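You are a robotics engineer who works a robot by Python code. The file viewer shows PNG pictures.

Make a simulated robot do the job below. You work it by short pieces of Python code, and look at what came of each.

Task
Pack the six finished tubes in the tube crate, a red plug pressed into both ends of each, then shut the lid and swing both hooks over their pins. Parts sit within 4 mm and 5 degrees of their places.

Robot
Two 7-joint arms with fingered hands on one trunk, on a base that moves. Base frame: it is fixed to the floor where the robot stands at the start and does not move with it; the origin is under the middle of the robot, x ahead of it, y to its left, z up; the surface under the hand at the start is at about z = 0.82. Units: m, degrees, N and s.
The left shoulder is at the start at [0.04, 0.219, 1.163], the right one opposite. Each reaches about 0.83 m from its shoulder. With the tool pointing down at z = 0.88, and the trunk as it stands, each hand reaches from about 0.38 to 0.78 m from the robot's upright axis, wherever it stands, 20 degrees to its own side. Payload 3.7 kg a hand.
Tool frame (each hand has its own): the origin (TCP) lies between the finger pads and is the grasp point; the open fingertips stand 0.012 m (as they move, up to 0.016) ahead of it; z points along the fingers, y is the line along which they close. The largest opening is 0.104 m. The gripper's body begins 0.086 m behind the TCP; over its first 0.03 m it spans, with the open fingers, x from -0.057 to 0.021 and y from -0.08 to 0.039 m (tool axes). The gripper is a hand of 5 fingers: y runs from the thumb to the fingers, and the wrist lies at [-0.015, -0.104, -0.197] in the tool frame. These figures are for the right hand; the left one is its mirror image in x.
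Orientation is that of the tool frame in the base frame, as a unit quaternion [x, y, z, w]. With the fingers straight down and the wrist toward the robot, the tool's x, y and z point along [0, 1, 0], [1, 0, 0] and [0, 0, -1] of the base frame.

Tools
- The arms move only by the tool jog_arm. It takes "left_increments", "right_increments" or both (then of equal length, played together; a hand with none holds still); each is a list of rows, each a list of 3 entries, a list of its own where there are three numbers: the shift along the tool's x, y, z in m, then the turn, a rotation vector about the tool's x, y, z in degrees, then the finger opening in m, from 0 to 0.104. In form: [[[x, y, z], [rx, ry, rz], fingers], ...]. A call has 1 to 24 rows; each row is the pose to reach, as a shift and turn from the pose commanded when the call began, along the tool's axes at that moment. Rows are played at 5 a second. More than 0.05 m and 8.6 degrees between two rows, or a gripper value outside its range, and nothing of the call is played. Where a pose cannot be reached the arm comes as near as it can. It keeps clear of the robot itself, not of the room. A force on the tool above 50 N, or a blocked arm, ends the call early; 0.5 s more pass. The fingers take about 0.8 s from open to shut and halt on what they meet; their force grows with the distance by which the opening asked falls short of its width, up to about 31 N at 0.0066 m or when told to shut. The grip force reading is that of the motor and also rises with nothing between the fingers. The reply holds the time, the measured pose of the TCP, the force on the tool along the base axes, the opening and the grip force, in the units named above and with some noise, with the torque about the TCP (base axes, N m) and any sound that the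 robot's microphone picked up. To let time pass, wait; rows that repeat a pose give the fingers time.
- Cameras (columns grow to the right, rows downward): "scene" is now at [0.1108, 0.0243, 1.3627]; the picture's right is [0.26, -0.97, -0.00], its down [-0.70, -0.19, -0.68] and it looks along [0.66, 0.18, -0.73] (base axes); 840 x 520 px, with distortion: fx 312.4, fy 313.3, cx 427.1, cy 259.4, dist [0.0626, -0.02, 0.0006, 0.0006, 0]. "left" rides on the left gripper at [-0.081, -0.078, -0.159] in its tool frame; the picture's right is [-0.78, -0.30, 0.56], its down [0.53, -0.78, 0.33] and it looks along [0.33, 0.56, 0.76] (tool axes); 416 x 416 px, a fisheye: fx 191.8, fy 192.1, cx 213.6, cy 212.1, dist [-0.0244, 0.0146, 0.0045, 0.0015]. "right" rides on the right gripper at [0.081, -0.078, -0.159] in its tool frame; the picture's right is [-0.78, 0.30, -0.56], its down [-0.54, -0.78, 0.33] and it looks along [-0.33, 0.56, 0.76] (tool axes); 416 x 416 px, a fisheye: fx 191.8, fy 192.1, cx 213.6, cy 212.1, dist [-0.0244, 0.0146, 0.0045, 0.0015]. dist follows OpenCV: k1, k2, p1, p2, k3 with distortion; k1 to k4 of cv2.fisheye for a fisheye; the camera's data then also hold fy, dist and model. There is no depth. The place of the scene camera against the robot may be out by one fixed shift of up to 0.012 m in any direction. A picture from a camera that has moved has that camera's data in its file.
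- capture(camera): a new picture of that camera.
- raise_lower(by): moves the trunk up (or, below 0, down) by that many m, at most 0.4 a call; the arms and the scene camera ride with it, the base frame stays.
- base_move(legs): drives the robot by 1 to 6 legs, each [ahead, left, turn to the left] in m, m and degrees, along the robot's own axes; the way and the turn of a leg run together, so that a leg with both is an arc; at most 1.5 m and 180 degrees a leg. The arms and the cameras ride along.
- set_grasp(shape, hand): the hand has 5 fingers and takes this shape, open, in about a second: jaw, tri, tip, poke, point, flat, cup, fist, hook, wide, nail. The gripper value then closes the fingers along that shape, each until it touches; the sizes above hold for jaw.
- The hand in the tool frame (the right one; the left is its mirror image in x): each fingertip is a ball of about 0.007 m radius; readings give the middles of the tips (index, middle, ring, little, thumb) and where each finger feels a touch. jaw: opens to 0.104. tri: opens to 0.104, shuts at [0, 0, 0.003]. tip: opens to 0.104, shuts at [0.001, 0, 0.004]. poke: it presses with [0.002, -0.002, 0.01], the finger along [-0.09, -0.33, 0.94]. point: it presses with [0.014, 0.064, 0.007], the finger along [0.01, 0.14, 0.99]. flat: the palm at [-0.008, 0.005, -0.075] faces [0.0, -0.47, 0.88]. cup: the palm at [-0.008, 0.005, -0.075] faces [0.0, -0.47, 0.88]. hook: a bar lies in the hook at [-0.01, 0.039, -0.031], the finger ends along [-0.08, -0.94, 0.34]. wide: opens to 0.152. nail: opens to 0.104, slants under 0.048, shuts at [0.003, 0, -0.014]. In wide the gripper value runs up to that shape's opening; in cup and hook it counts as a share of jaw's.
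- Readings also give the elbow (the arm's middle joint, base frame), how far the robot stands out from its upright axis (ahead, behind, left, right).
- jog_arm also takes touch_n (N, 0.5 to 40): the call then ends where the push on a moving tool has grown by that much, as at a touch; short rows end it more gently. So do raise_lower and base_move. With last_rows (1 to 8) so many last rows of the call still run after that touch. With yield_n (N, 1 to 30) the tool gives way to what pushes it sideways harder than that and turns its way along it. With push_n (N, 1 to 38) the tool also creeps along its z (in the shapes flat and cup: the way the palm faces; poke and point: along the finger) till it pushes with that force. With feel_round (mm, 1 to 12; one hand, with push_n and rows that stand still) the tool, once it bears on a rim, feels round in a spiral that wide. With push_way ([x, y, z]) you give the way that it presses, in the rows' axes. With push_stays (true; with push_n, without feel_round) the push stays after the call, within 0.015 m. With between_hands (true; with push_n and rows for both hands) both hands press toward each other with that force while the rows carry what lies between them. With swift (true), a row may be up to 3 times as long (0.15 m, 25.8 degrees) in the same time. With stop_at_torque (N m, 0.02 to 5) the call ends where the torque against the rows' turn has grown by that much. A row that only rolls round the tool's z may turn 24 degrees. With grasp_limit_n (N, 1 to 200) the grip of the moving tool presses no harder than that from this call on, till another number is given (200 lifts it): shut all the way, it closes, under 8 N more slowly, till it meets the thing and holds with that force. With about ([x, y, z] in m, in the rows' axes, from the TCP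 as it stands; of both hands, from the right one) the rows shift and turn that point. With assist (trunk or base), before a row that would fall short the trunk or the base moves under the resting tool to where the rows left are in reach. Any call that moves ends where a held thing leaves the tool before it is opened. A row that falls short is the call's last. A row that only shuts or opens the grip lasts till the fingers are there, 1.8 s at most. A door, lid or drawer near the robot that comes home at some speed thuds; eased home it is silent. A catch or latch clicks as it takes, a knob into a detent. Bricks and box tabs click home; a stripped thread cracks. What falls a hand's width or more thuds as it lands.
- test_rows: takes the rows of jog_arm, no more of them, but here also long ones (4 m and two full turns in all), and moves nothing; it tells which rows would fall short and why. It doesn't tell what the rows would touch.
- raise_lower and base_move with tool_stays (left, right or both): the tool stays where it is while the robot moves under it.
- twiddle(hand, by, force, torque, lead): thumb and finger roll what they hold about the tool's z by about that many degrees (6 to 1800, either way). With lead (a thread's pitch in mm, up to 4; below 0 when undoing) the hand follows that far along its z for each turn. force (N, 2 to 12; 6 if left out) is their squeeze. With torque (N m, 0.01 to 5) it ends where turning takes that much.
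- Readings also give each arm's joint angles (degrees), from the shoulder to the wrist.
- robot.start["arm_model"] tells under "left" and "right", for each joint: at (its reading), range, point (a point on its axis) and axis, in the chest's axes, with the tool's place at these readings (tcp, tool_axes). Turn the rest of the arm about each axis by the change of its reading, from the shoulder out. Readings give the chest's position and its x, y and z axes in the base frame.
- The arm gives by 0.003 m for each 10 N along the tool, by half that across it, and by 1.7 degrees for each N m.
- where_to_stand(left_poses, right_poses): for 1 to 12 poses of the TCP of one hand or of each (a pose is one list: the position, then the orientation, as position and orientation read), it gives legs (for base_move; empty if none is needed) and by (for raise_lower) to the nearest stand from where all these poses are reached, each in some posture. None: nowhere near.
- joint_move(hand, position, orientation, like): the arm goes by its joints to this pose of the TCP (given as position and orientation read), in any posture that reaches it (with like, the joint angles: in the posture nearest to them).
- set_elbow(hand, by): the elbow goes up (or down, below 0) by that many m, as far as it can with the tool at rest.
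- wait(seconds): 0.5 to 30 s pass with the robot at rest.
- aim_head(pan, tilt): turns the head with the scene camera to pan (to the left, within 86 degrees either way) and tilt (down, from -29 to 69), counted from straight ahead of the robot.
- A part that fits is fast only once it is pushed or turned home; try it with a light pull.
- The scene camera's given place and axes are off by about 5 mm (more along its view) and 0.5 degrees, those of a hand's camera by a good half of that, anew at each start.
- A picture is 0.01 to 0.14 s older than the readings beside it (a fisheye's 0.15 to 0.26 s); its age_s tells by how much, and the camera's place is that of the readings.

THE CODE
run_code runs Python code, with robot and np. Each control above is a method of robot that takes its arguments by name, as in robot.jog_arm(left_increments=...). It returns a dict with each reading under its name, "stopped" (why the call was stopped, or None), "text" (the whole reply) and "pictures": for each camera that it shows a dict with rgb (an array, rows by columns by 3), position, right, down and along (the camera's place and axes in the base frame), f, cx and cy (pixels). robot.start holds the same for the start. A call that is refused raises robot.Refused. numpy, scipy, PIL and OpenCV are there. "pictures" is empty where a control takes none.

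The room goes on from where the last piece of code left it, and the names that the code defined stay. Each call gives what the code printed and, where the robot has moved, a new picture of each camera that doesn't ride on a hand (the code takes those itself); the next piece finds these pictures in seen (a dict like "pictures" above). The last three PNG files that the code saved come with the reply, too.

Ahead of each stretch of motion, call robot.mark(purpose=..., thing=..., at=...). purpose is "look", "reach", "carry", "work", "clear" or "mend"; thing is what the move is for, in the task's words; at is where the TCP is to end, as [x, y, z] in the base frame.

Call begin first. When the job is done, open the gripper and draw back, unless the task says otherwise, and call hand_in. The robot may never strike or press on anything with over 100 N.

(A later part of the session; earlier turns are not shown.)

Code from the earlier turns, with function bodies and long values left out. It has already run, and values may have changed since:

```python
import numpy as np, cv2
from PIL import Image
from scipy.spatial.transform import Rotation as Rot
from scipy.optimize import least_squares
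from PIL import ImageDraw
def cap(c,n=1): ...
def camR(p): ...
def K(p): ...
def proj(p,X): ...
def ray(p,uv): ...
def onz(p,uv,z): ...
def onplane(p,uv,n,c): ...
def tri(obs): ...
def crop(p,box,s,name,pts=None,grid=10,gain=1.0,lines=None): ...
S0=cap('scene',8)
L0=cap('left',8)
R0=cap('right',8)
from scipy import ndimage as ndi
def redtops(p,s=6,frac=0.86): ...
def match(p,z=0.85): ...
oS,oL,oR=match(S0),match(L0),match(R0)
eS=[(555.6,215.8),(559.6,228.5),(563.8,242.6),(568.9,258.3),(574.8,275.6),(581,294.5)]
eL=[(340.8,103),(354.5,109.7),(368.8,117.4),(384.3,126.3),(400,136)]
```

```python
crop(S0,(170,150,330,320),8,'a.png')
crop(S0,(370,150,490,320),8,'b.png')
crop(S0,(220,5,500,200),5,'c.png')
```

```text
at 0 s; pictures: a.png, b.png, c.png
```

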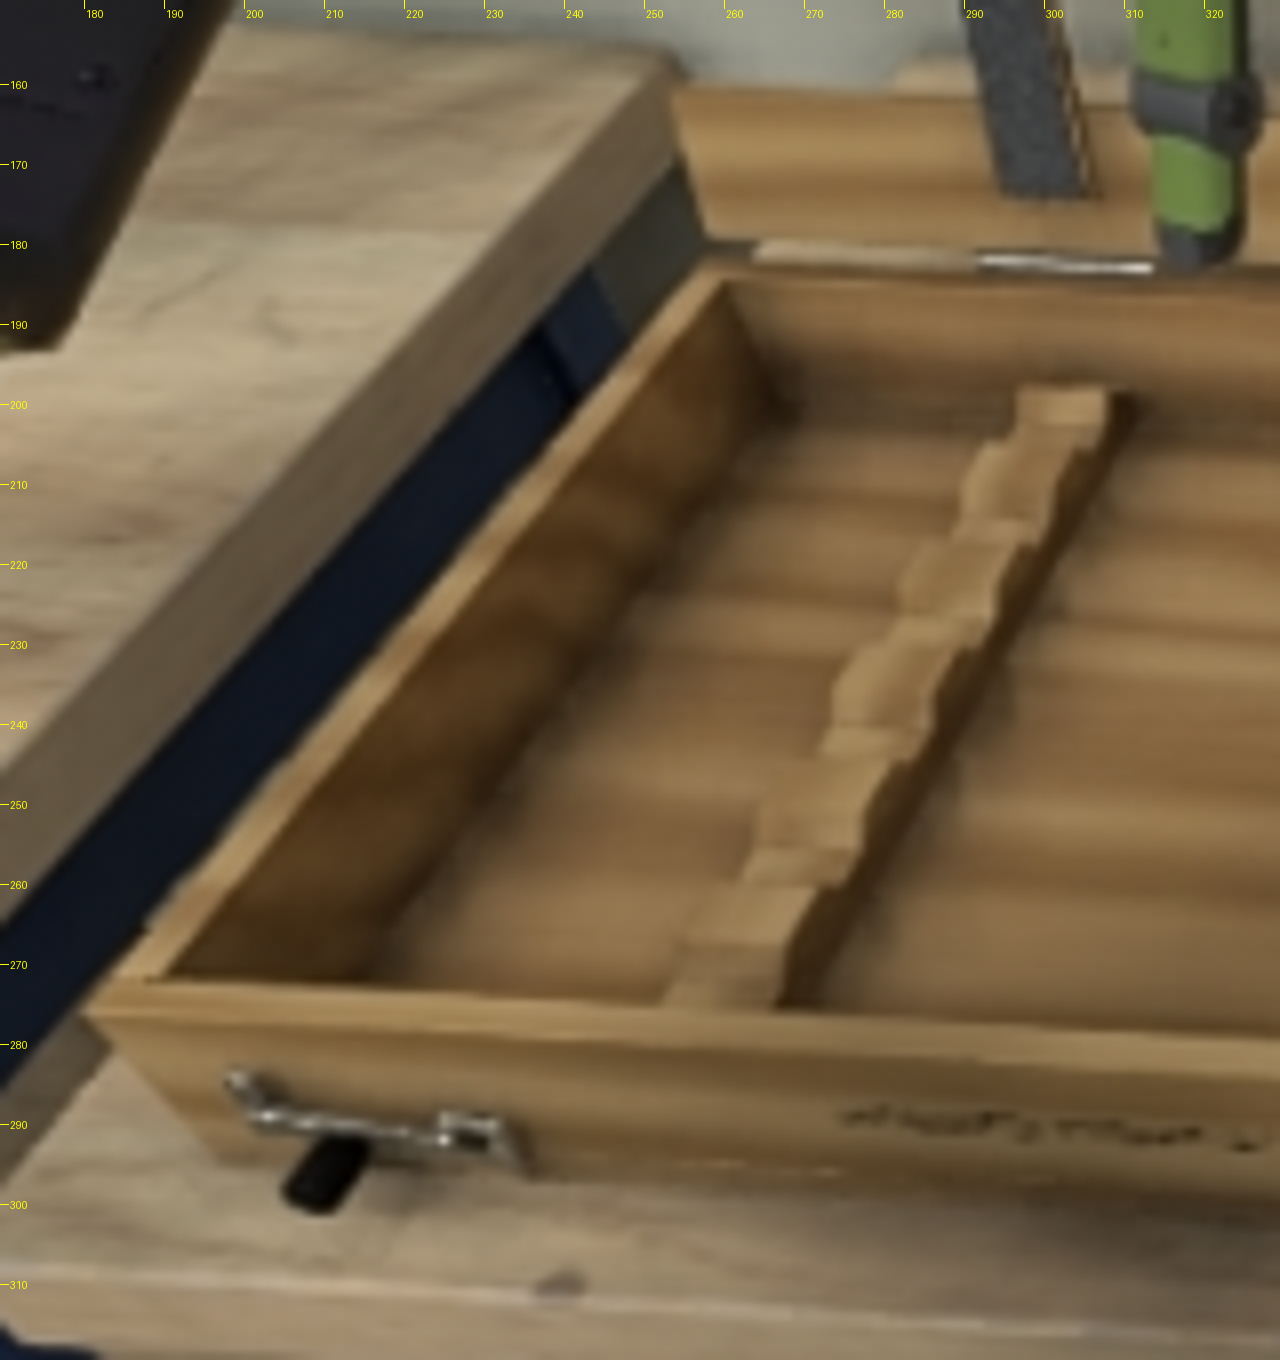

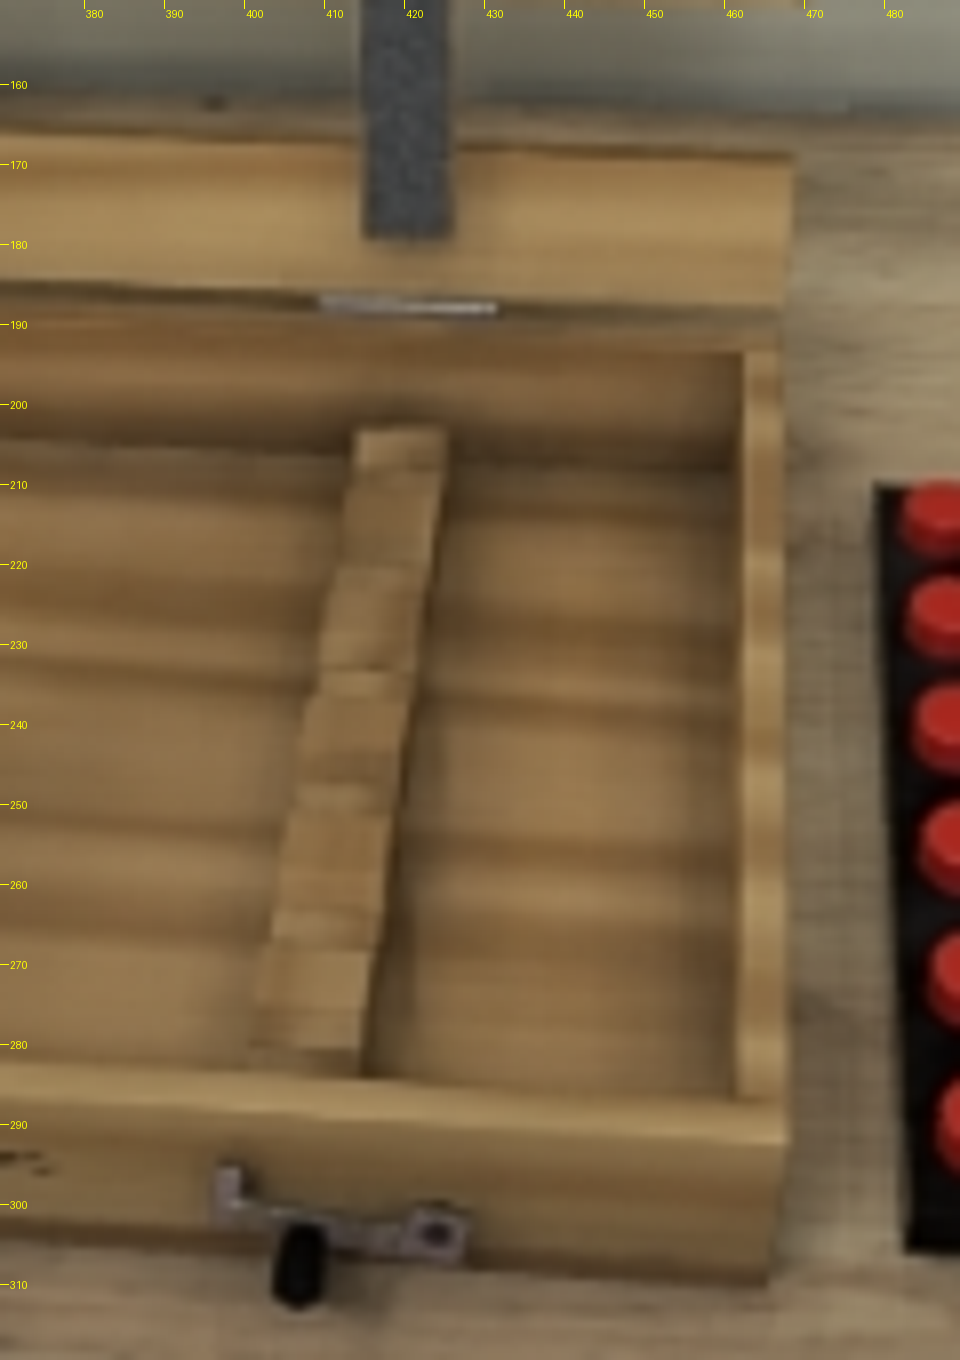

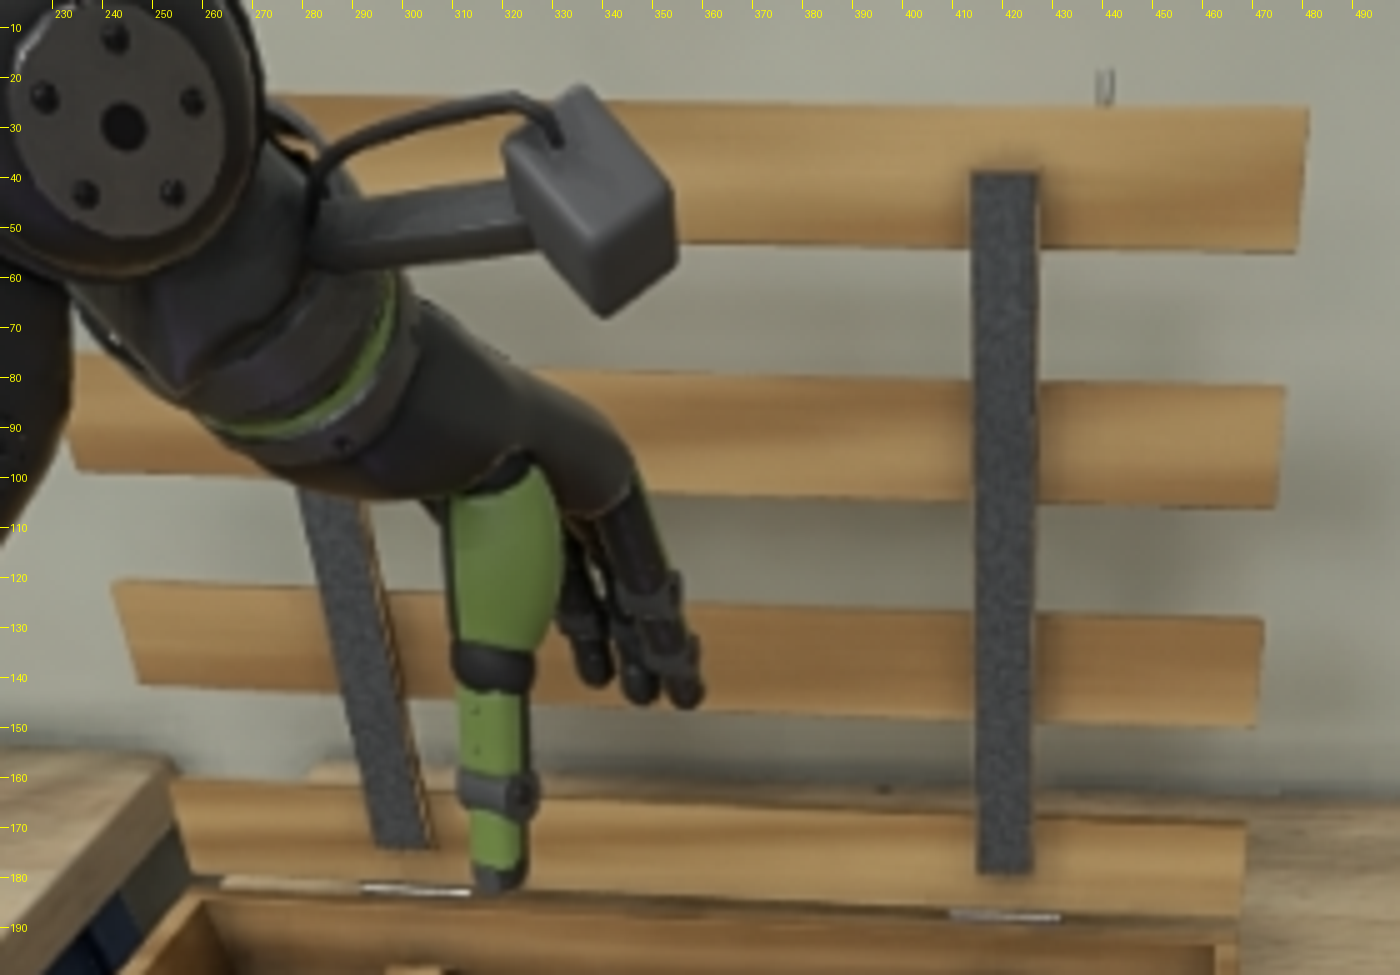

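```python
crop(L0,(140,20,300,180),8,'a.png')
crop(R0,(0,0,190,230),6,'b.png')
im1=crop(L0,(160,290,260,380),8,None); im2=crop(L0,(300,205,400,295),8,None)
def tile(ims,name,cols=None):
    cols=cols or len(ims); rows=(len(ims)+cols-1)//cols
    w=max(i.width for i in ims); h=max(i.height for i in ims)
    o=Image.new('RGB',(w*cols,h*rows))
    for k,i in enumerate(ims): o.paste(i,((k%cols)*w,(k//cols)*h))
    o.save(name)
tile([im1,im2],'c.png')
```

```text
at 0 s; pictures: a.png, b.png, c.png
```

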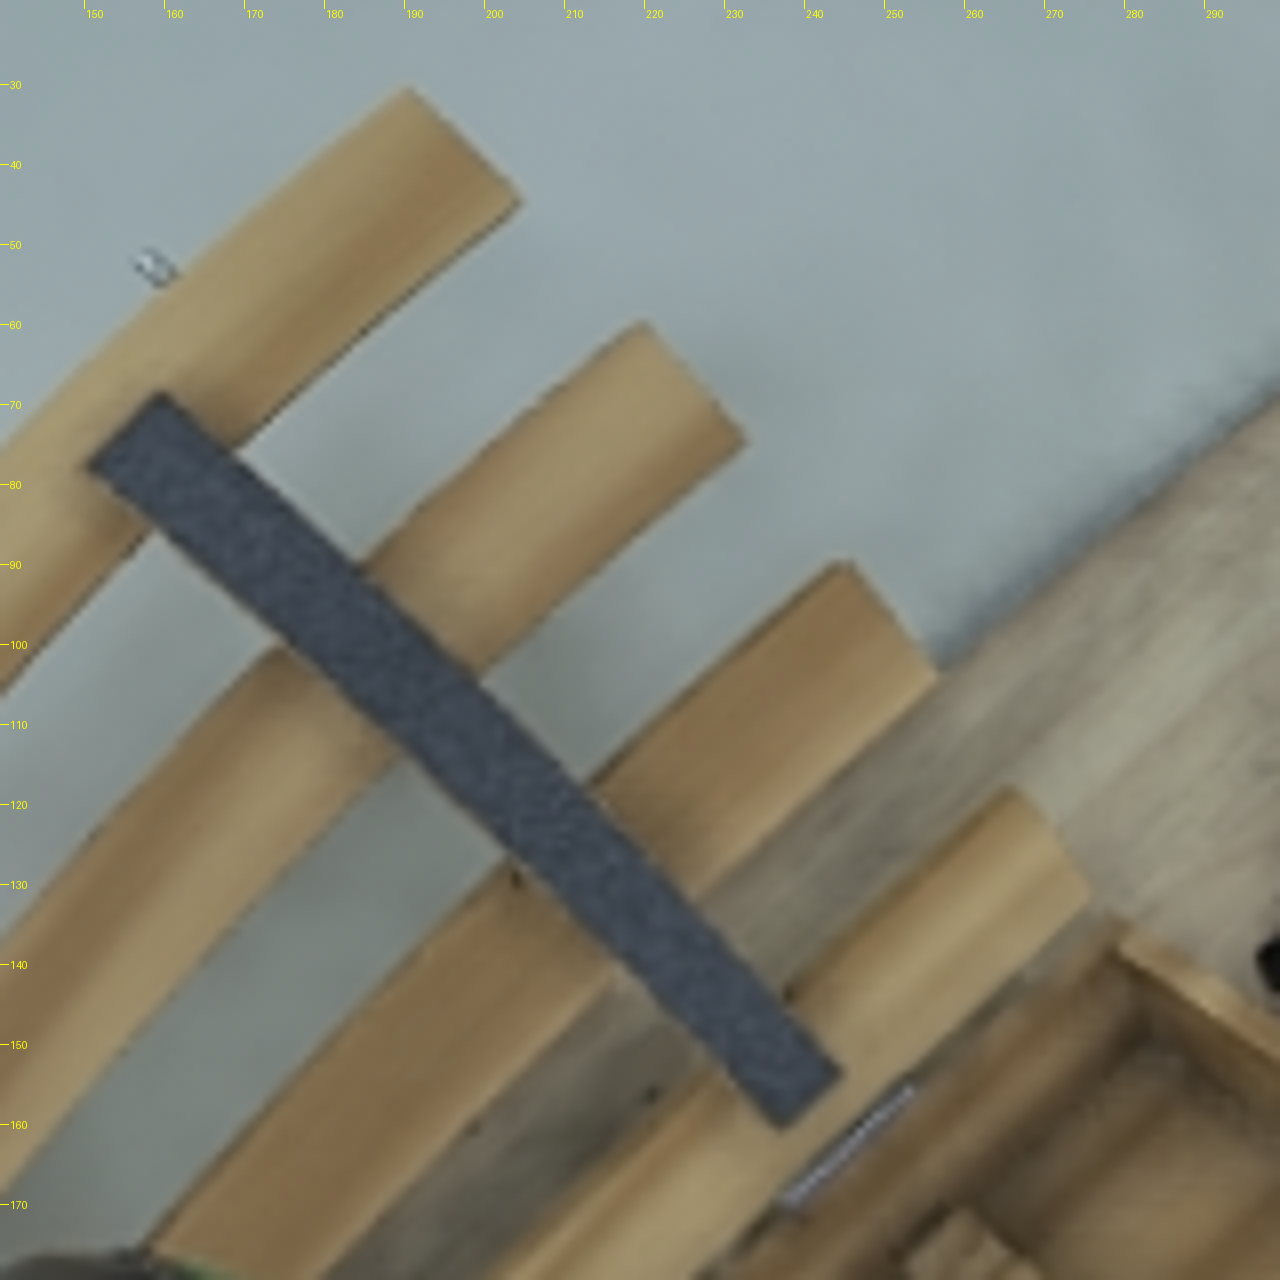

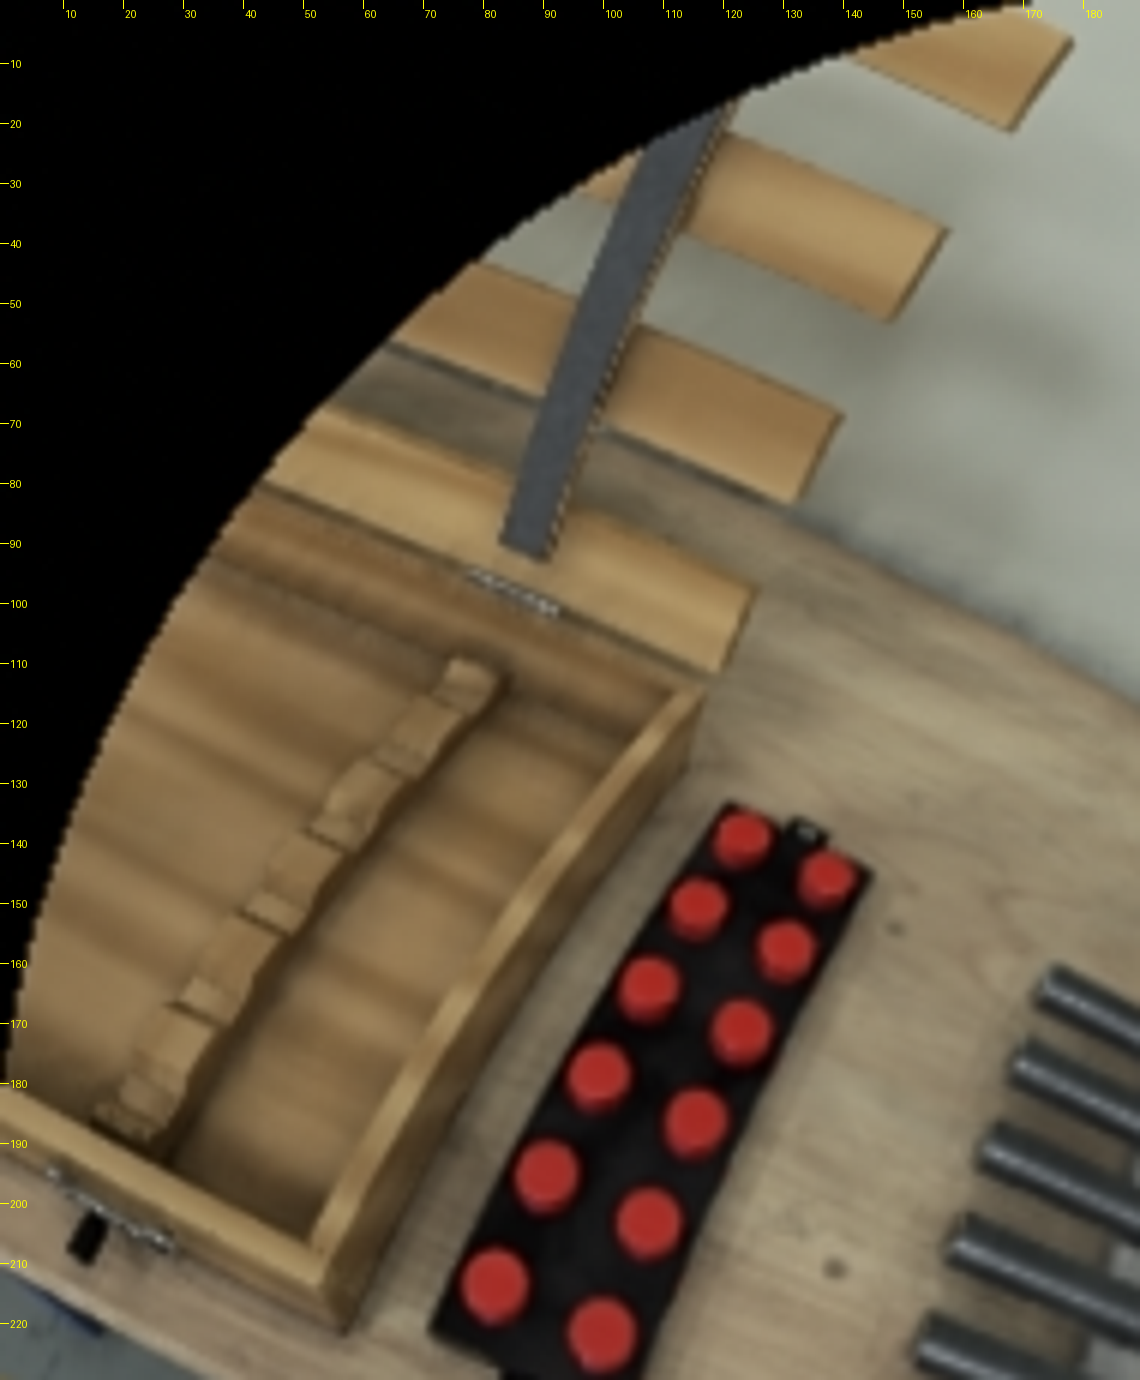

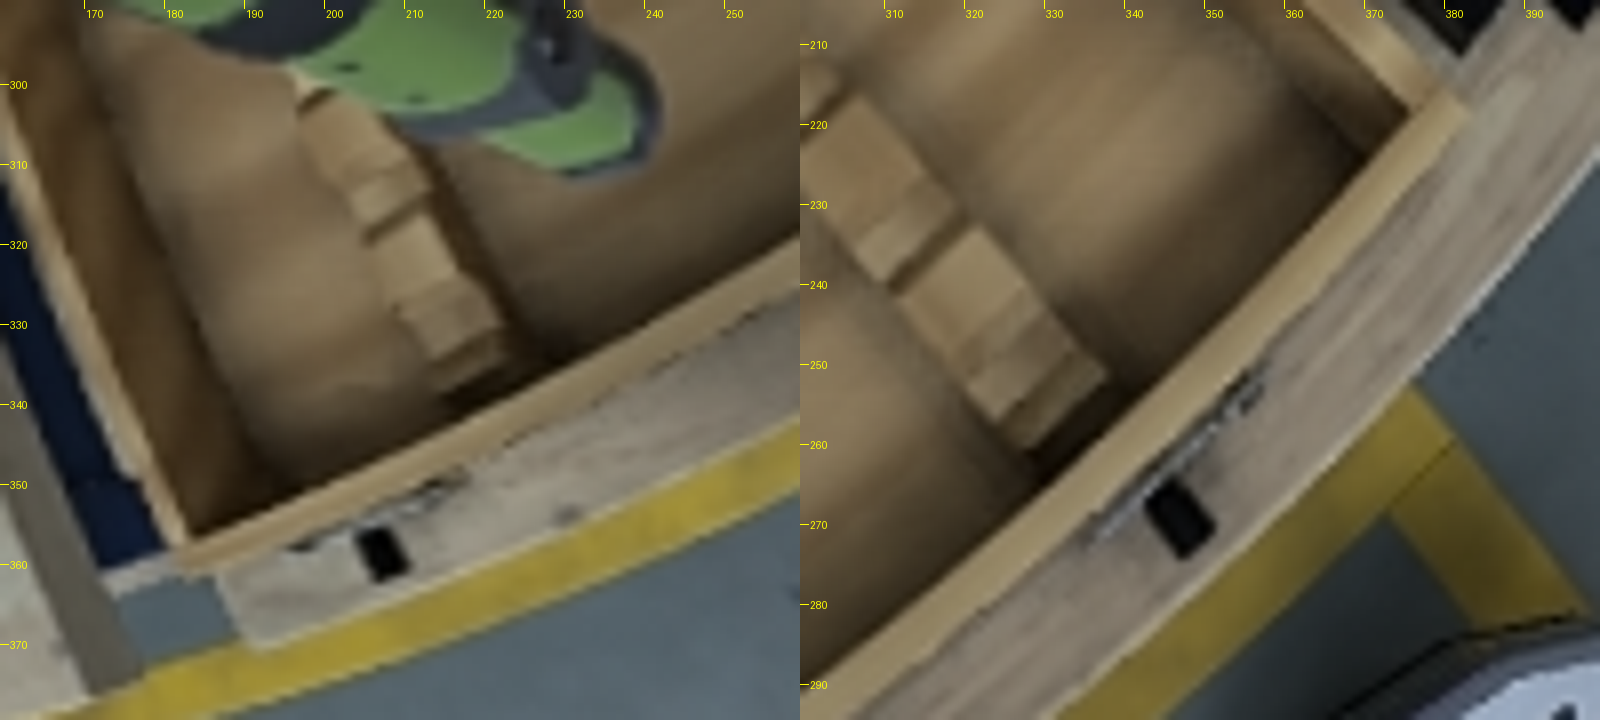

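```python
def corr(p,c):
    # c: 3 shift (camera axes), 3 rotvec (camera axes)
    q=dict(p); R=camR(p)
    q['position']=p['position']+R@c[:3]
    R2=R@Rot.from_rotvec(c[3:6]).as_matrix()
    q['right'],q['down'],q['along']=R2.T
    return q
F={}
for i in range(12): F[f'plug{i}']={'S':oS[i,:2],'L':oL[i,:2],'R':oR[i,:2]}
F['knot']={'S':(548.5,273.8),'L':(383.2,146.4),'R':(138.6,210.9)}
F['knot2']={'S':(520.8,220),'L':(324,122.2),'R':(148.6,154.1)}
F['knot3']={'S':(239.3,310.2),'L':(230.6,353.8)}
F['knot4']={'S':(396,162.3),'L':(221,156.3)}
F['bolt']={'S':(505.2,310.8),'L':(397,201),'R':(85.1,234.2)}
for i in range(5): F[f'end{i}']={'S':eS[i],'L':eL[i]}
F['inFR']={'S':(461.5,287),'L':(375.6,218.6),'R':(50.6,206.8)}
F['inFL']={'S':(189.5,271.8),'L':(183.2,356.8)}
F['inBR']={'S':(462.4,193.5),'L':(279,138.6),'R':(111.8,114.5)}
F['outFR']={'S':(468,292.3),'L':(383.3,218.8),'R':(52.6,214.3)}
F['lidTR']={'S':(481.2,26),'L':(190.4,30.3),'R':(176.8,5.3)}
F['lidTR2']={'S':(478.6,55),'L':(204.8,44.8),'R':(166.8,21)}
F['lid2']={'S':(474.6,106.1),'L':(233,74.6),'R':(146.8,52.8)}
F['lid4']={'S':(467.6,188.2),'L':(276.2,131.5),'R':(118.8,111.7)}
F['foamBL']={'S':(414.8,179.2),'L':(237.2,160.6),'R':(82.5,89.8)}
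F['foamTL']={'S':(413.8,38.8),'L':(150.2,77.6)}
F['pinR']={'S':(440.6,18.8),'L':(157.2,51.4)}
F['knobR']={'S':(406.7,310),'L':(349.4,272.2),'R':(12.7,208.5)}
F['knobL']={'S':(208.3,298.5),'L':(208.6,361)}
F['hingeR1']={'S':(409.3,186.9),'L':(237.8,169.7),'R':(77.3,94.8)}
F['hingeR2']={'S':(431.5,188),'L':(253.6,155.6),'R':(92.6,101.2)}
P0={'S':S0,'L':L0,'R':R0}
names=list(F)
X0=np.array([tri([(P0[k],v) for k,v in F[n].items()])[0] for n in names])
def res(x):
    C={k:corr(P0[k],x[6*i:6*i+6]) for i,k in enumerate('SLR')}
    X=x[18:].reshape(-1,3); r=[]
    for n,Xi in zip(names,X):
        for k,v in F[n].items(): r+=list((proj(C[k],Xi)[0]-v)/(0.15 if n.startswith('plug') else 0.4))
    r+=list(x[0:3]/0.006)+list(x[3:6]/np.radians(0.4))
    for o in (6,12): r+=list(x[o:o+3]/0.002)+list(x[o+3:o+6]/np.radians(0.25))
    d=dict(zip(names,X))
    for grp in ([f'plug{i}' for i in range(12)],['knot','knot2','knot3','knot4'],[f'end{i}' for i in range(5)],['inFR','inFL','inBR','outFR']):
        z=np.array([d[g][2] for g in grp]); r+=list((z-z.mean())/0.0003)
    return np.array(r)
sol=least_squares(res,np.r_[np.zeros(18),X0.ravel()],x_scale=0.001)
x=sol.x; print(sol.cost,len(sol.fun)-len(x))
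CAL={'scene':x[0:6],'left':x[6:12],'right':x[12:18]}
for k,v in CAL.items(): print(k,v[:3]*1000,np.degrees(v[3:]))
W=dict(zip(names,x[18:].reshape(-1,3)))
a=(W['plug5']-W['plug0']+W['plug11']-W['plug6']); print('tray ang',np.degrees(np.arctan2(a[1],a[0])))
a=W['inFL']-W['inFR']; print('crate ang',np.degrees(np.arctan2(-a[0],a[1])))
TH=np.radians(10.5); RB=Rot.from_rotvec([0,0,TH]).as_matrix()
for n in names: print(n,W[n]@RB)
```

```text
749.3419827234468 114
scene [-12.4333  -4.0643  -5.9211] [-0.4323  0.6725  0.0375]
left [4.7214 3.3613 0.8987] [ 0.3268 -0.4382 -0.3042]
right [ 2.9959 -4.4577 -0.6402] [-0.0957  0.9354 -0.2126]
tray ang 10.26197554589151
crate ang 10.775248938343832
plug0 [ 0.5247 -0.1486  0.842 ]
plug1 [ 0.5761 -0.1488  0.8419]
plug2 [ 0.6271 -0.1488  0.8418]
plug3 [ 0.6788 -0.1493  0.8418]
plug4 [ 0.73   -0.1495  0.8415]
plug5 [ 0.7816 -0.1498  0.8416]
plug6 [ 0.5247 -0.0993  0.842 ]
plug7 [ 0.5759 -0.0996  0.8419]
plug8 [ 0.6272 -0.0997  0.8418]
plug9 [ 0.6783 -0.0998  0.8417]
plug10 [ 0.7298 -0.1002  0.8416]
plug11 [ 0.781  -0.1002  0.8416]
knot [ 0.6002 -0.2317  0.8194]
knot2 [ 0.7889 -0.1925  0.8194]
knot3 [0.4494 0.4207 0.8195]
knot4 [1.0146 0.1541 0.82  ]
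bolt [ 0.4875 -0.1236  0.8207]
end0 [ 0.7831 -0.2773  0.8407]
end1 [ 0.7321 -0.2771  0.8408]
end2 [ 0.681  -0.2764  0.8408]
end3 [ 0.6289 -0.2765  0.8408]
end4 [ 0.5776 -0.2773  0.8408]
inFR [ 0.4977 -0.0296  0.8766]
inFL [0.495  0.5194 0.8766]
inBR [ 0.8143 -0.0302  0.8765]
outFR [ 0.4853 -0.0419  0.8766]
lidTR [ 0.9182 -0.0386  1.2117]
lidTR2 [ 0.9109 -0.0396  1.1642]
lid2 [ 0.8849 -0.0409  1.0701]
lid4 [ 0.84   -0.0436  0.8761]
foamBL [0.8363 0.0986 0.8993]
foamTL [0.8885 0.1    1.1946]
pinR [0.9128 0.0471 1.2233]
knobR [0.4604 0.0765 0.8387]
knobL [0.4572 0.4773 0.8422]
hingeR1 [0.8328 0.114  0.8759]
hingeR2 [0.8343 0.0539 0.8744]
at 0 s; pictures: none, as the robot has not moved
```

```python
def showres(x,cf):
    C=cf(x); X=x[-3*len(names):].reshape(-1,3)
    for n,Xi in zip(names,X):
        print(n.ljust(8),Xi@RB,' '.join(f"{k}{(proj(C[k],Xi)[0]-v).round(1)}" for k,v in F[n].items()))
cf0=lambda x:{k:corr(P0[k],x[6*i:6*i+6]) for i,k in enumerate('SLR')}
def mk(level,freef):
    def cf(x):
        C=cf0(x)
        for i,k in enumerate('SLR'):
            C[k]['f']=C[k]['f']*(1+x[18+i]); C[k]['fy']=C[k]['fy']*(1+x[18+i])
        return C
    def res(x):
        C=cf(x); X=x[21:].reshape(-1,3); r=[]
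        for n,Xi in zip(names,X):
            for k,v in F[n].items(): r+=list((proj(C[k],Xi)[0]-v)/(0.2 if n.startswith('plug') else 0.4))
        r+=list(x[0:3]/0.006)+list(x[3:6]/np.radians(0.4))
        for o in (6,12): r+=list(x[o:o+3]/0.002)+list(x[o+3:o+6]/np.radians(0.25))
        r+=list(x[18:21]/(0.01 if freef else 1e-5))
        d=dict(zip(names,X))
        if level:
          for grp in ([f'plug{i}' for i in range(12)],['knot','knot2','knot3','knot4'],[f'end{i}' for i in range(5)],['inFR','inFL','inBR','outFR']):
            z=np.array([d[g][2] for g in grp]); r+=list((z-z.mean())/0.0005)
        return np.array(r)
    return cf,res
for level,freef in [(0,0),(1,0),(1,1)]:
    cf,res=mk(level,freef)
    sol=least_squares(res,np.r_[np.zeros(21),X0.ravel()],x_scale=0.001,loss='soft_l1')
    x=sol.x; print(level,freef,sol.cost,x[18:21])
    for i in range(3): print(x[6*i:6*i+3]*1000,np.degrees(x[6*i+3:6*i+6]))
    if not freef: showres(x,cf)
```

```text
0 0 37.23652477991689 [0. 0. 0.]
[ 0.0566  0.9616 -0.7953] [ 0.1475 -0.5101  0.3352]
[1.6349 2.0494 0.2681] [0.0408 0.0642 0.2323]
[ 1.275  -3.207  -0.3016] [ 0.0487  0.0912 -0.0568]
plug0    [ 0.5187 -0.1417  0.8521] S[-0.  0.] L[0. 0.] R[ 0.1 -0. ]
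plug1    [ 0.5688 -0.1417  0.8523] S[-0.  0.] L[ 0. -0.] R[ 0.  -0.1]
plug2    [ 0.6186 -0.1415  0.852 ] S[-0.   0.1] L[ 0. -0.] R[ 0. -0.]
plug3    [ 0.6688 -0.1416  0.8521] S[-0.   0.1] L[ 0.  -0.1] R[ 0.  -0.1]
plug4    [ 0.7192 -0.1417  0.851 ] S[-0.1  0. ] L[ 0. -0.] R[0. 0.]
plug5    [ 0.7686 -0.1416  0.8521] S[-0.   0.1] L[ 0. -0.] R[ 0.  -0.1]
plug6    [ 0.5188 -0.0937  0.8524] S[ 0. -0.] L[-0.1 -0. ] R[-0.1  0.1]
plug7    [ 0.5688 -0.0938  0.8523] S[-0.  0.] L[ 0. -0.] R[0. 0.]
plug8    [ 0.6188 -0.0937  0.8521] S[0. 0.] L[0. 0.] R[ 0.  -0.1]
plug9    [ 0.6686 -0.0936  0.8522] S[ 0. -0.] L[0.  0.1] R[ 0. -0.]
plug10   [ 0.7189 -0.0937  0.8518] S[ 0. -0.] L[-0.1 -0. ] R[-0.1  0.1]
plug11   [ 0.7683 -0.0934  0.8523] S[-0.1  0.1] L[ 0.1 -0. ] R[ 0.1 -0.1]
knot     [ 0.5948 -0.2234  0.8244] S[ 0.2 -0.2] L[-0.1  0.3] R[-0.   0.1]
knot2    [ 0.7812 -0.1847  0.8235] S[-0.1 -0.1] L[0.  0.1] R[0.1 0.1]
knot3    [0.4501 0.4225 0.8224] S[0.1 0.1] L[-0.2  0.1]
knot4    [0.7765 0.1329 0.9832] S[ 1.6 -0.3] L[-0.1  8.1]
bolt     [ 0.4825 -0.1173  0.8313] S[ 0.  -0.1] L[0.  0.2] R[0.1 0. ]
end0     [ 0.7673 -0.2633  0.8525] S[ 0.1 -0.1] L[-0.   0.2]
end1     [ 0.7176 -0.263   0.8532] S[ 0. -0.] L[-0.   0.1]
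end2     [ 0.6684 -0.2629  0.8529] S[ 0.1 -0.1] L[-0.   0.2]
end3     [ 0.6177 -0.263   0.8534] S[ 0.1 -0.1] L[-0.   0.2]
end4     [ 0.5685 -0.2644  0.8526] S[ 0.1 -0.1] L[-0.   0.3]
inFR     [ 0.4932 -0.0264  0.8846] S[0.1 0.1] L[-0.  -0.1] R[-0.1 -0. ]
inFL     [0.4941 0.5187 0.8837] S[-0.2 -0.1] L[ 0.4 -0.2]
inBR     [ 0.8018 -0.0258  0.8858] S[ 0. -0.] L[-0.2 -0.3] R[-0.2  0.4]
outFR    [ 0.481  -0.0385  0.8845] S[-0.1  0.3] L[ 0.1 -0.2] R[-0.1 -0.2]
lidTR    [ 0.9084 -0.0379  1.212 ] S[-0.1  0.2] L[-0.1 -0.1] R[ 0.1 -0.1]
lidTR2   [ 0.8999 -0.0382  1.1656] S[ 0.1 -0.2] L[-0.   0.1] R[-0.2  0.2]
lid2     [ 0.872  -0.0382  1.0742] S[-0.3 -0.1] L[ 0.1 -0. ] R[0.1 0.1]
lid4     [ 0.8242 -0.0384  0.8878] S[-0.3 -0.1] L[ 0.1 -0.1] R[0.1 0.2]
foamBL   [0.8198 0.0991 0.9125] S[ 0.3 -0.3] L[-0.1  0.4] R[-0.   0.1]
foamTL   [0.8937 0.0986 1.1938] S[0.  0.1] L[-0.1 -0. ]
pinR     [0.9178 0.0452 1.2222] S[-0. -0.] L[0. 0.]
knobR    [0.4566 0.078  0.8488] S[0.  0.1] L[-0.1 -0.3] R[-0.4  0.1]
knobL    [0.4569 0.4773 0.8483] S[0. 0.] L[-0.  0.]
hingeR1  [0.8159 0.1141 0.8904] S[ 0.3 -0.1] L[-0.1  0.3] R[-0.  -0.1]
hingeR2  [0.8179 0.0561 0.8879] S[0.  0.1] L[-0.2 -0.4] R[-0.2  0.2]
1 0 77.18025776815206 [ 0. -0.  0.]
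[-1.0304  0.6429 -1.3013] [ 0.1073 -0.441   0.3516]
[1.9073 1.9141 0.27  ] [ 0.0336 -0.025   0.2454]
[ 1.2778 -3.3935 -0.27  ] [ 0.035   0.1303 -0.0632]
plug0    [ 0.5193 -0.1419  0.851 ] S[-0.  0.] L[0. 0.] R[ 0.1 -0. ]
plug1    [ 0.5695 -0.1419  0.8511] S[-0.   0.1] L[ 0. -0.] R[ 0.  -0.1]
plug2    [ 0.6193 -0.1417  0.851 ] S[-0.1  0. ] L[ 0.  -0.1] R[ 0. -0.]
plug3    [ 0.6696 -0.1418  0.851 ] S[-0.   0.1] L[ 0.  -0.1] R[ 0.  -0.1]
plug4    [ 0.7195 -0.1418  0.8508] S[-0.1 -0.1] L[ 0.2 -0.1] R[-0.1 -0. ]
plug5    [ 0.7696 -0.1419  0.851 ] S[-0.1  0.1] L[ 0.1 -0.1] R[ 0.  -0.1]
plug6    [ 0.5194 -0.0938  0.8511] S[ 0.1 -0. ] L[-0.2 -0. ] R[-0.1  0.1]
plug7    [ 0.5694 -0.0939  0.8511] S[-0.  0.] L[-0. -0.] R[0. 0.]
plug8    [ 0.6196 -0.0938  0.851 ] S[0. 0.] L[0. 0.] R[ 0.  -0.1]
plug9    [ 0.6695 -0.0937  0.8511] S[ 0. -0.] L[-0.   0.1] R[ 0. -0.]
plug10   [ 0.7197 -0.0939  0.851 ] S[ 0.  -0.1] L[-0. -0.] R[-0.1  0.1]
plug11   [ 0.7695 -0.0936  0.851 ] S[-0.1  0.1] L[ 0.1 -0. ] R[ 0.1 -0.1]
knot     [ 0.5957 -0.224   0.8228] S[ 0.1 -0.2] L[-0.1  0.3] R[0.  0.1]
knot2    [ 0.782  -0.185   0.8227] S[-0.1 -0.2] L[0.1 0. ] R[0.1 0.1]
knot3    [0.45   0.4228 0.8227] S[ 0.1 -0. ] L[-0.1  0.2]
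knot4    [1.055  0.171  0.8228] S[6.4 0.2] L[-18.8   0.3]
bolt     [ 0.4829 -0.1174  0.8301] S[ 0.  -0.1] L[0.  0.2] R[0.1 0. ]
end0     [ 0.7683 -0.2639  0.8515] S[ 0.  -0.1] L[0.1 0.1]
end1     [ 0.719  -0.264   0.8516] S[ 0. -0.] L[-0.  0.]
end2     [ 0.6695 -0.2636  0.8515] S[ 0.1 -0.1] L[-0.   0.1]
end3     [ 0.6189 -0.264   0.8516] S[ 0.1 -0. ] L[-0.1  0.1]
end4     [ 0.5691 -0.2649  0.8515] S[ 0.1 -0.2] L[0.  0.2]
inFR     [ 0.4936 -0.0263  0.8839] S[0.2 0.1] L[-0.1 -0. ] R[-0.2 -0.1]
inFL     [0.4941 0.5189 0.8839] S[-0.2 -0.2] L[ 0.5 -0.1]
inBR     [ 0.8038 -0.0259  0.884 ] S[-0.   0.1] L[-0.3 -0.2] R[-0.1  0.5]
outFR    [ 0.4813 -0.0384  0.8839] S[-0.   0.2] L[ 0.1 -0.2] R[-0.1 -0.2]
lidTR    [ 0.9087 -0.0379  1.212 ] S[0.  0.2] L[-0.1 -0.1] R[ 0.1 -0.1]
lidTR2   [ 0.9003 -0.0382  1.1656] S[ 0.1 -0.2] L[-0.   0.1] R[-0.2  0.2]
lid2     [ 0.8727 -0.0383  1.074 ] S[-0.2 -0.1] L[0.1 0. ] R[0.1 0.1]
lid4     [ 0.8254 -0.0385  0.8868] S[-0.3 -0.1] L[ 0.1 -0.1] R[0.1 0.2]
foamBL   [0.8211 0.0994 0.9115] S[ 0.3 -0.3] L[-0.1  0.4] R[-0.   0.1]
foamTL   [0.8923 0.0987 1.1942] S[0. 0.] L[-0. -0.]
pinR     [0.9167 0.0453 1.2224] S[-0.  -0.1] L[0.1 0. ]
knobR    [0.4568 0.0783 0.848 ] S[0.1 0.1] L[-0.2 -0.3] R[-0.5  0.1]
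knobL    [0.4571 0.478  0.848 ] S[0. 0.] L[-0.  0.]
hingeR1  [0.8173 0.1145 0.8893] S[ 0.3 -0.1] L[-0.1  0.3] R[ 0.  -0.1]
hingeR2  [0.8192 0.0562 0.8869] S[-0.   0.1] L[-0.2 -0.4] R[-0.2  0.2]
1 1 76.84686239683 [ 0.0057 -0.0002  0.0015]
[-1.0918  0.3    -3.194 ] [ 0.1405 -0.3834  0.3397]
[2.6563 1.5426 0.5631] [ 0.0517 -0.0229  0.2155]
[ 1.1088 -3.7496 -0.5083] [ 0.0544  0.0973 -0.0652]
at 0 s; pictures: none, as the robot has not moved
```

```python
del F['knot4']; names=list(F)
X0=np.array([tri([(P0[k],v) for k,v in F[n].items()])[0] for n in names])
def cf(x): return cf0(x)
def res(x):
    C=cf(x); X=x[18:].reshape(-1,3); r=[]
    for n,Xi in zip(names,X):
        for k,v in F[n].items(): r+=list((proj(C[k],Xi)[0]-v)/(0.1 if n.startswith('plug') else 0.3))
    r+=list(x[0:3]/0.005)+list(x[3:6]/np.radians(0.4))
    for o in (6,12): r+=list(x[o:o+3]/0.002)+list(x[o+3:o+6]/np.radians(0.25))
    d=dict(zip(names,X))
    for grp in ([f'plug{i}' for i in range(12)],['knot','knot2','knot3'],[f'end{i}' for i in range(5)],['inFR','inFL','inBR','outFR']):
        z=np.array([d[g][2] for g in grp]); r+=list((z-z.mean())/0.0004)
    return np.array(r)
sol=least_squares(res,np.r_[np.zeros(18),X0.ravel()],x_scale=0.001,loss='soft_l1'); x=sol.x; print(sol.cost)
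CAL={'scene':x[0:6].copy(),'left':x[6:12].copy(),'right':x[12:18].copy()}
for k,v in CAL.items(): print(k,v[:3]*1000,np.degrees(v[3:]))
W=dict(zip(names,x[18:].reshape(-1,3)))
for n in names: print(n,W[n]@RB)
Sc,Lc,Rc=corr(S0,CAL['scene']),corr(L0,CAL['left']),corr(R0,CAL['right'])
B=lambda P: np.array(P,float)@RB.T   # bench -> base
def circ(c,axis,r,n=40):
    axis=np.array(axis,float); axis/=np.linalg.norm(axis)
    a=np.cross(axis,[0.3,0.5,0.8]); a/=np.linalg.norm(a); b=np.cross(axis,a)
    t=np.linspace(0,2*np.pi,n)
    return np.array(c)+r*(np.outer(np.cos(t),a)+np.outer(np.sin(t),b))
ls=[]
for i in [0,1,6,7]:
    c=W[f'plug{i}']
    ls+=[proj(Sc,circ(c,[0,0,1],0.014)),proj(Sc,circ(c-[0,0,0.010],[0,0,1],0.014))]
for i in range(6):
    ls.append(proj(Sc,B(circ([0.5185+0.05*i,-0.2635,0.852],[0,1,0],0.0125))))
crop(Sc,(475,255,605,320),12,'a.png',lines=ls)
ls=[]
for i in range(6):
    ls.append(proj(Sc,B(circ([0.5185+0.05*i,-0.7635,0.852],[0,1,0],0.0125))))
crop(Sc,(740,205,840,325),10,'b.png',lines=ls)
```

```text
28.015171385939013
scene [ 0.105   1.2096 -0.8023] [ 0.1553 -0.5692  0.4213]
left [1.7781 1.7133 0.3439] [ 0.0231 -0.0291  0.3576]
right [ 1.1644 -3.6821 -0.4314] [ 0.0043  0.0591 -0.0765]
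plug0 [ 0.5189 -0.1412  0.8512]
plug1 [ 0.569  -0.1412  0.8513]
plug2 [ 0.6188 -0.1409  0.8513]
plug3 [ 0.669  -0.1411  0.8513]
plug4 [ 0.719  -0.1411  0.8508]
plug5 [ 0.7688 -0.1412  0.8513]
plug6 [ 0.5191 -0.0931  0.8514]
plug7 [ 0.569  -0.0932  0.8514]
plug8 [ 0.6191 -0.0931  0.8513]
plug9 [ 0.6689 -0.093   0.8514]
plug10 [ 0.719  -0.0932  0.8513]
plug11 [ 0.7687 -0.093   0.8514]
knot [ 0.5953 -0.2232  0.8227]
knot2 [ 0.7814 -0.1842  0.8227]
knot3 [0.4504 0.4237 0.8226]
bolt [ 0.4826 -0.1167  0.8303]
end0 [ 0.767  -0.2626  0.8519]
end1 [ 0.7178 -0.2627  0.852 ]
end2 [ 0.6684 -0.2624  0.8519]
end3 [ 0.618  -0.2627  0.852 ]
end4 [ 0.5683 -0.2637  0.8519]
inFR [ 0.4933 -0.0258  0.8841]
inFL [0.4946 0.5198 0.8841]
inBR [ 0.8031 -0.0254  0.8842]
outFR [ 0.4811 -0.0379  0.8841]
lidTR [ 0.9071 -0.0379  1.2119]
lidTR2 [ 0.8987 -0.0381  1.1657]
lid2 [ 0.8713 -0.038   1.0743]
lid4 [ 0.8242 -0.038   0.8875]
foamBL [0.8199 0.0996 0.9123]
foamTL [0.8909 0.0983 1.1944]
pinR [0.9157 0.0449 1.2224]
knobR [0.4567 0.0788 0.8483]
knobL [0.4576 0.479  0.848 ]
hingeR1 [0.8161 0.1146 0.8902]
hingeR2 [0.818  0.0565 0.8877]
at 0 s; pictures: a.png, b.png
```

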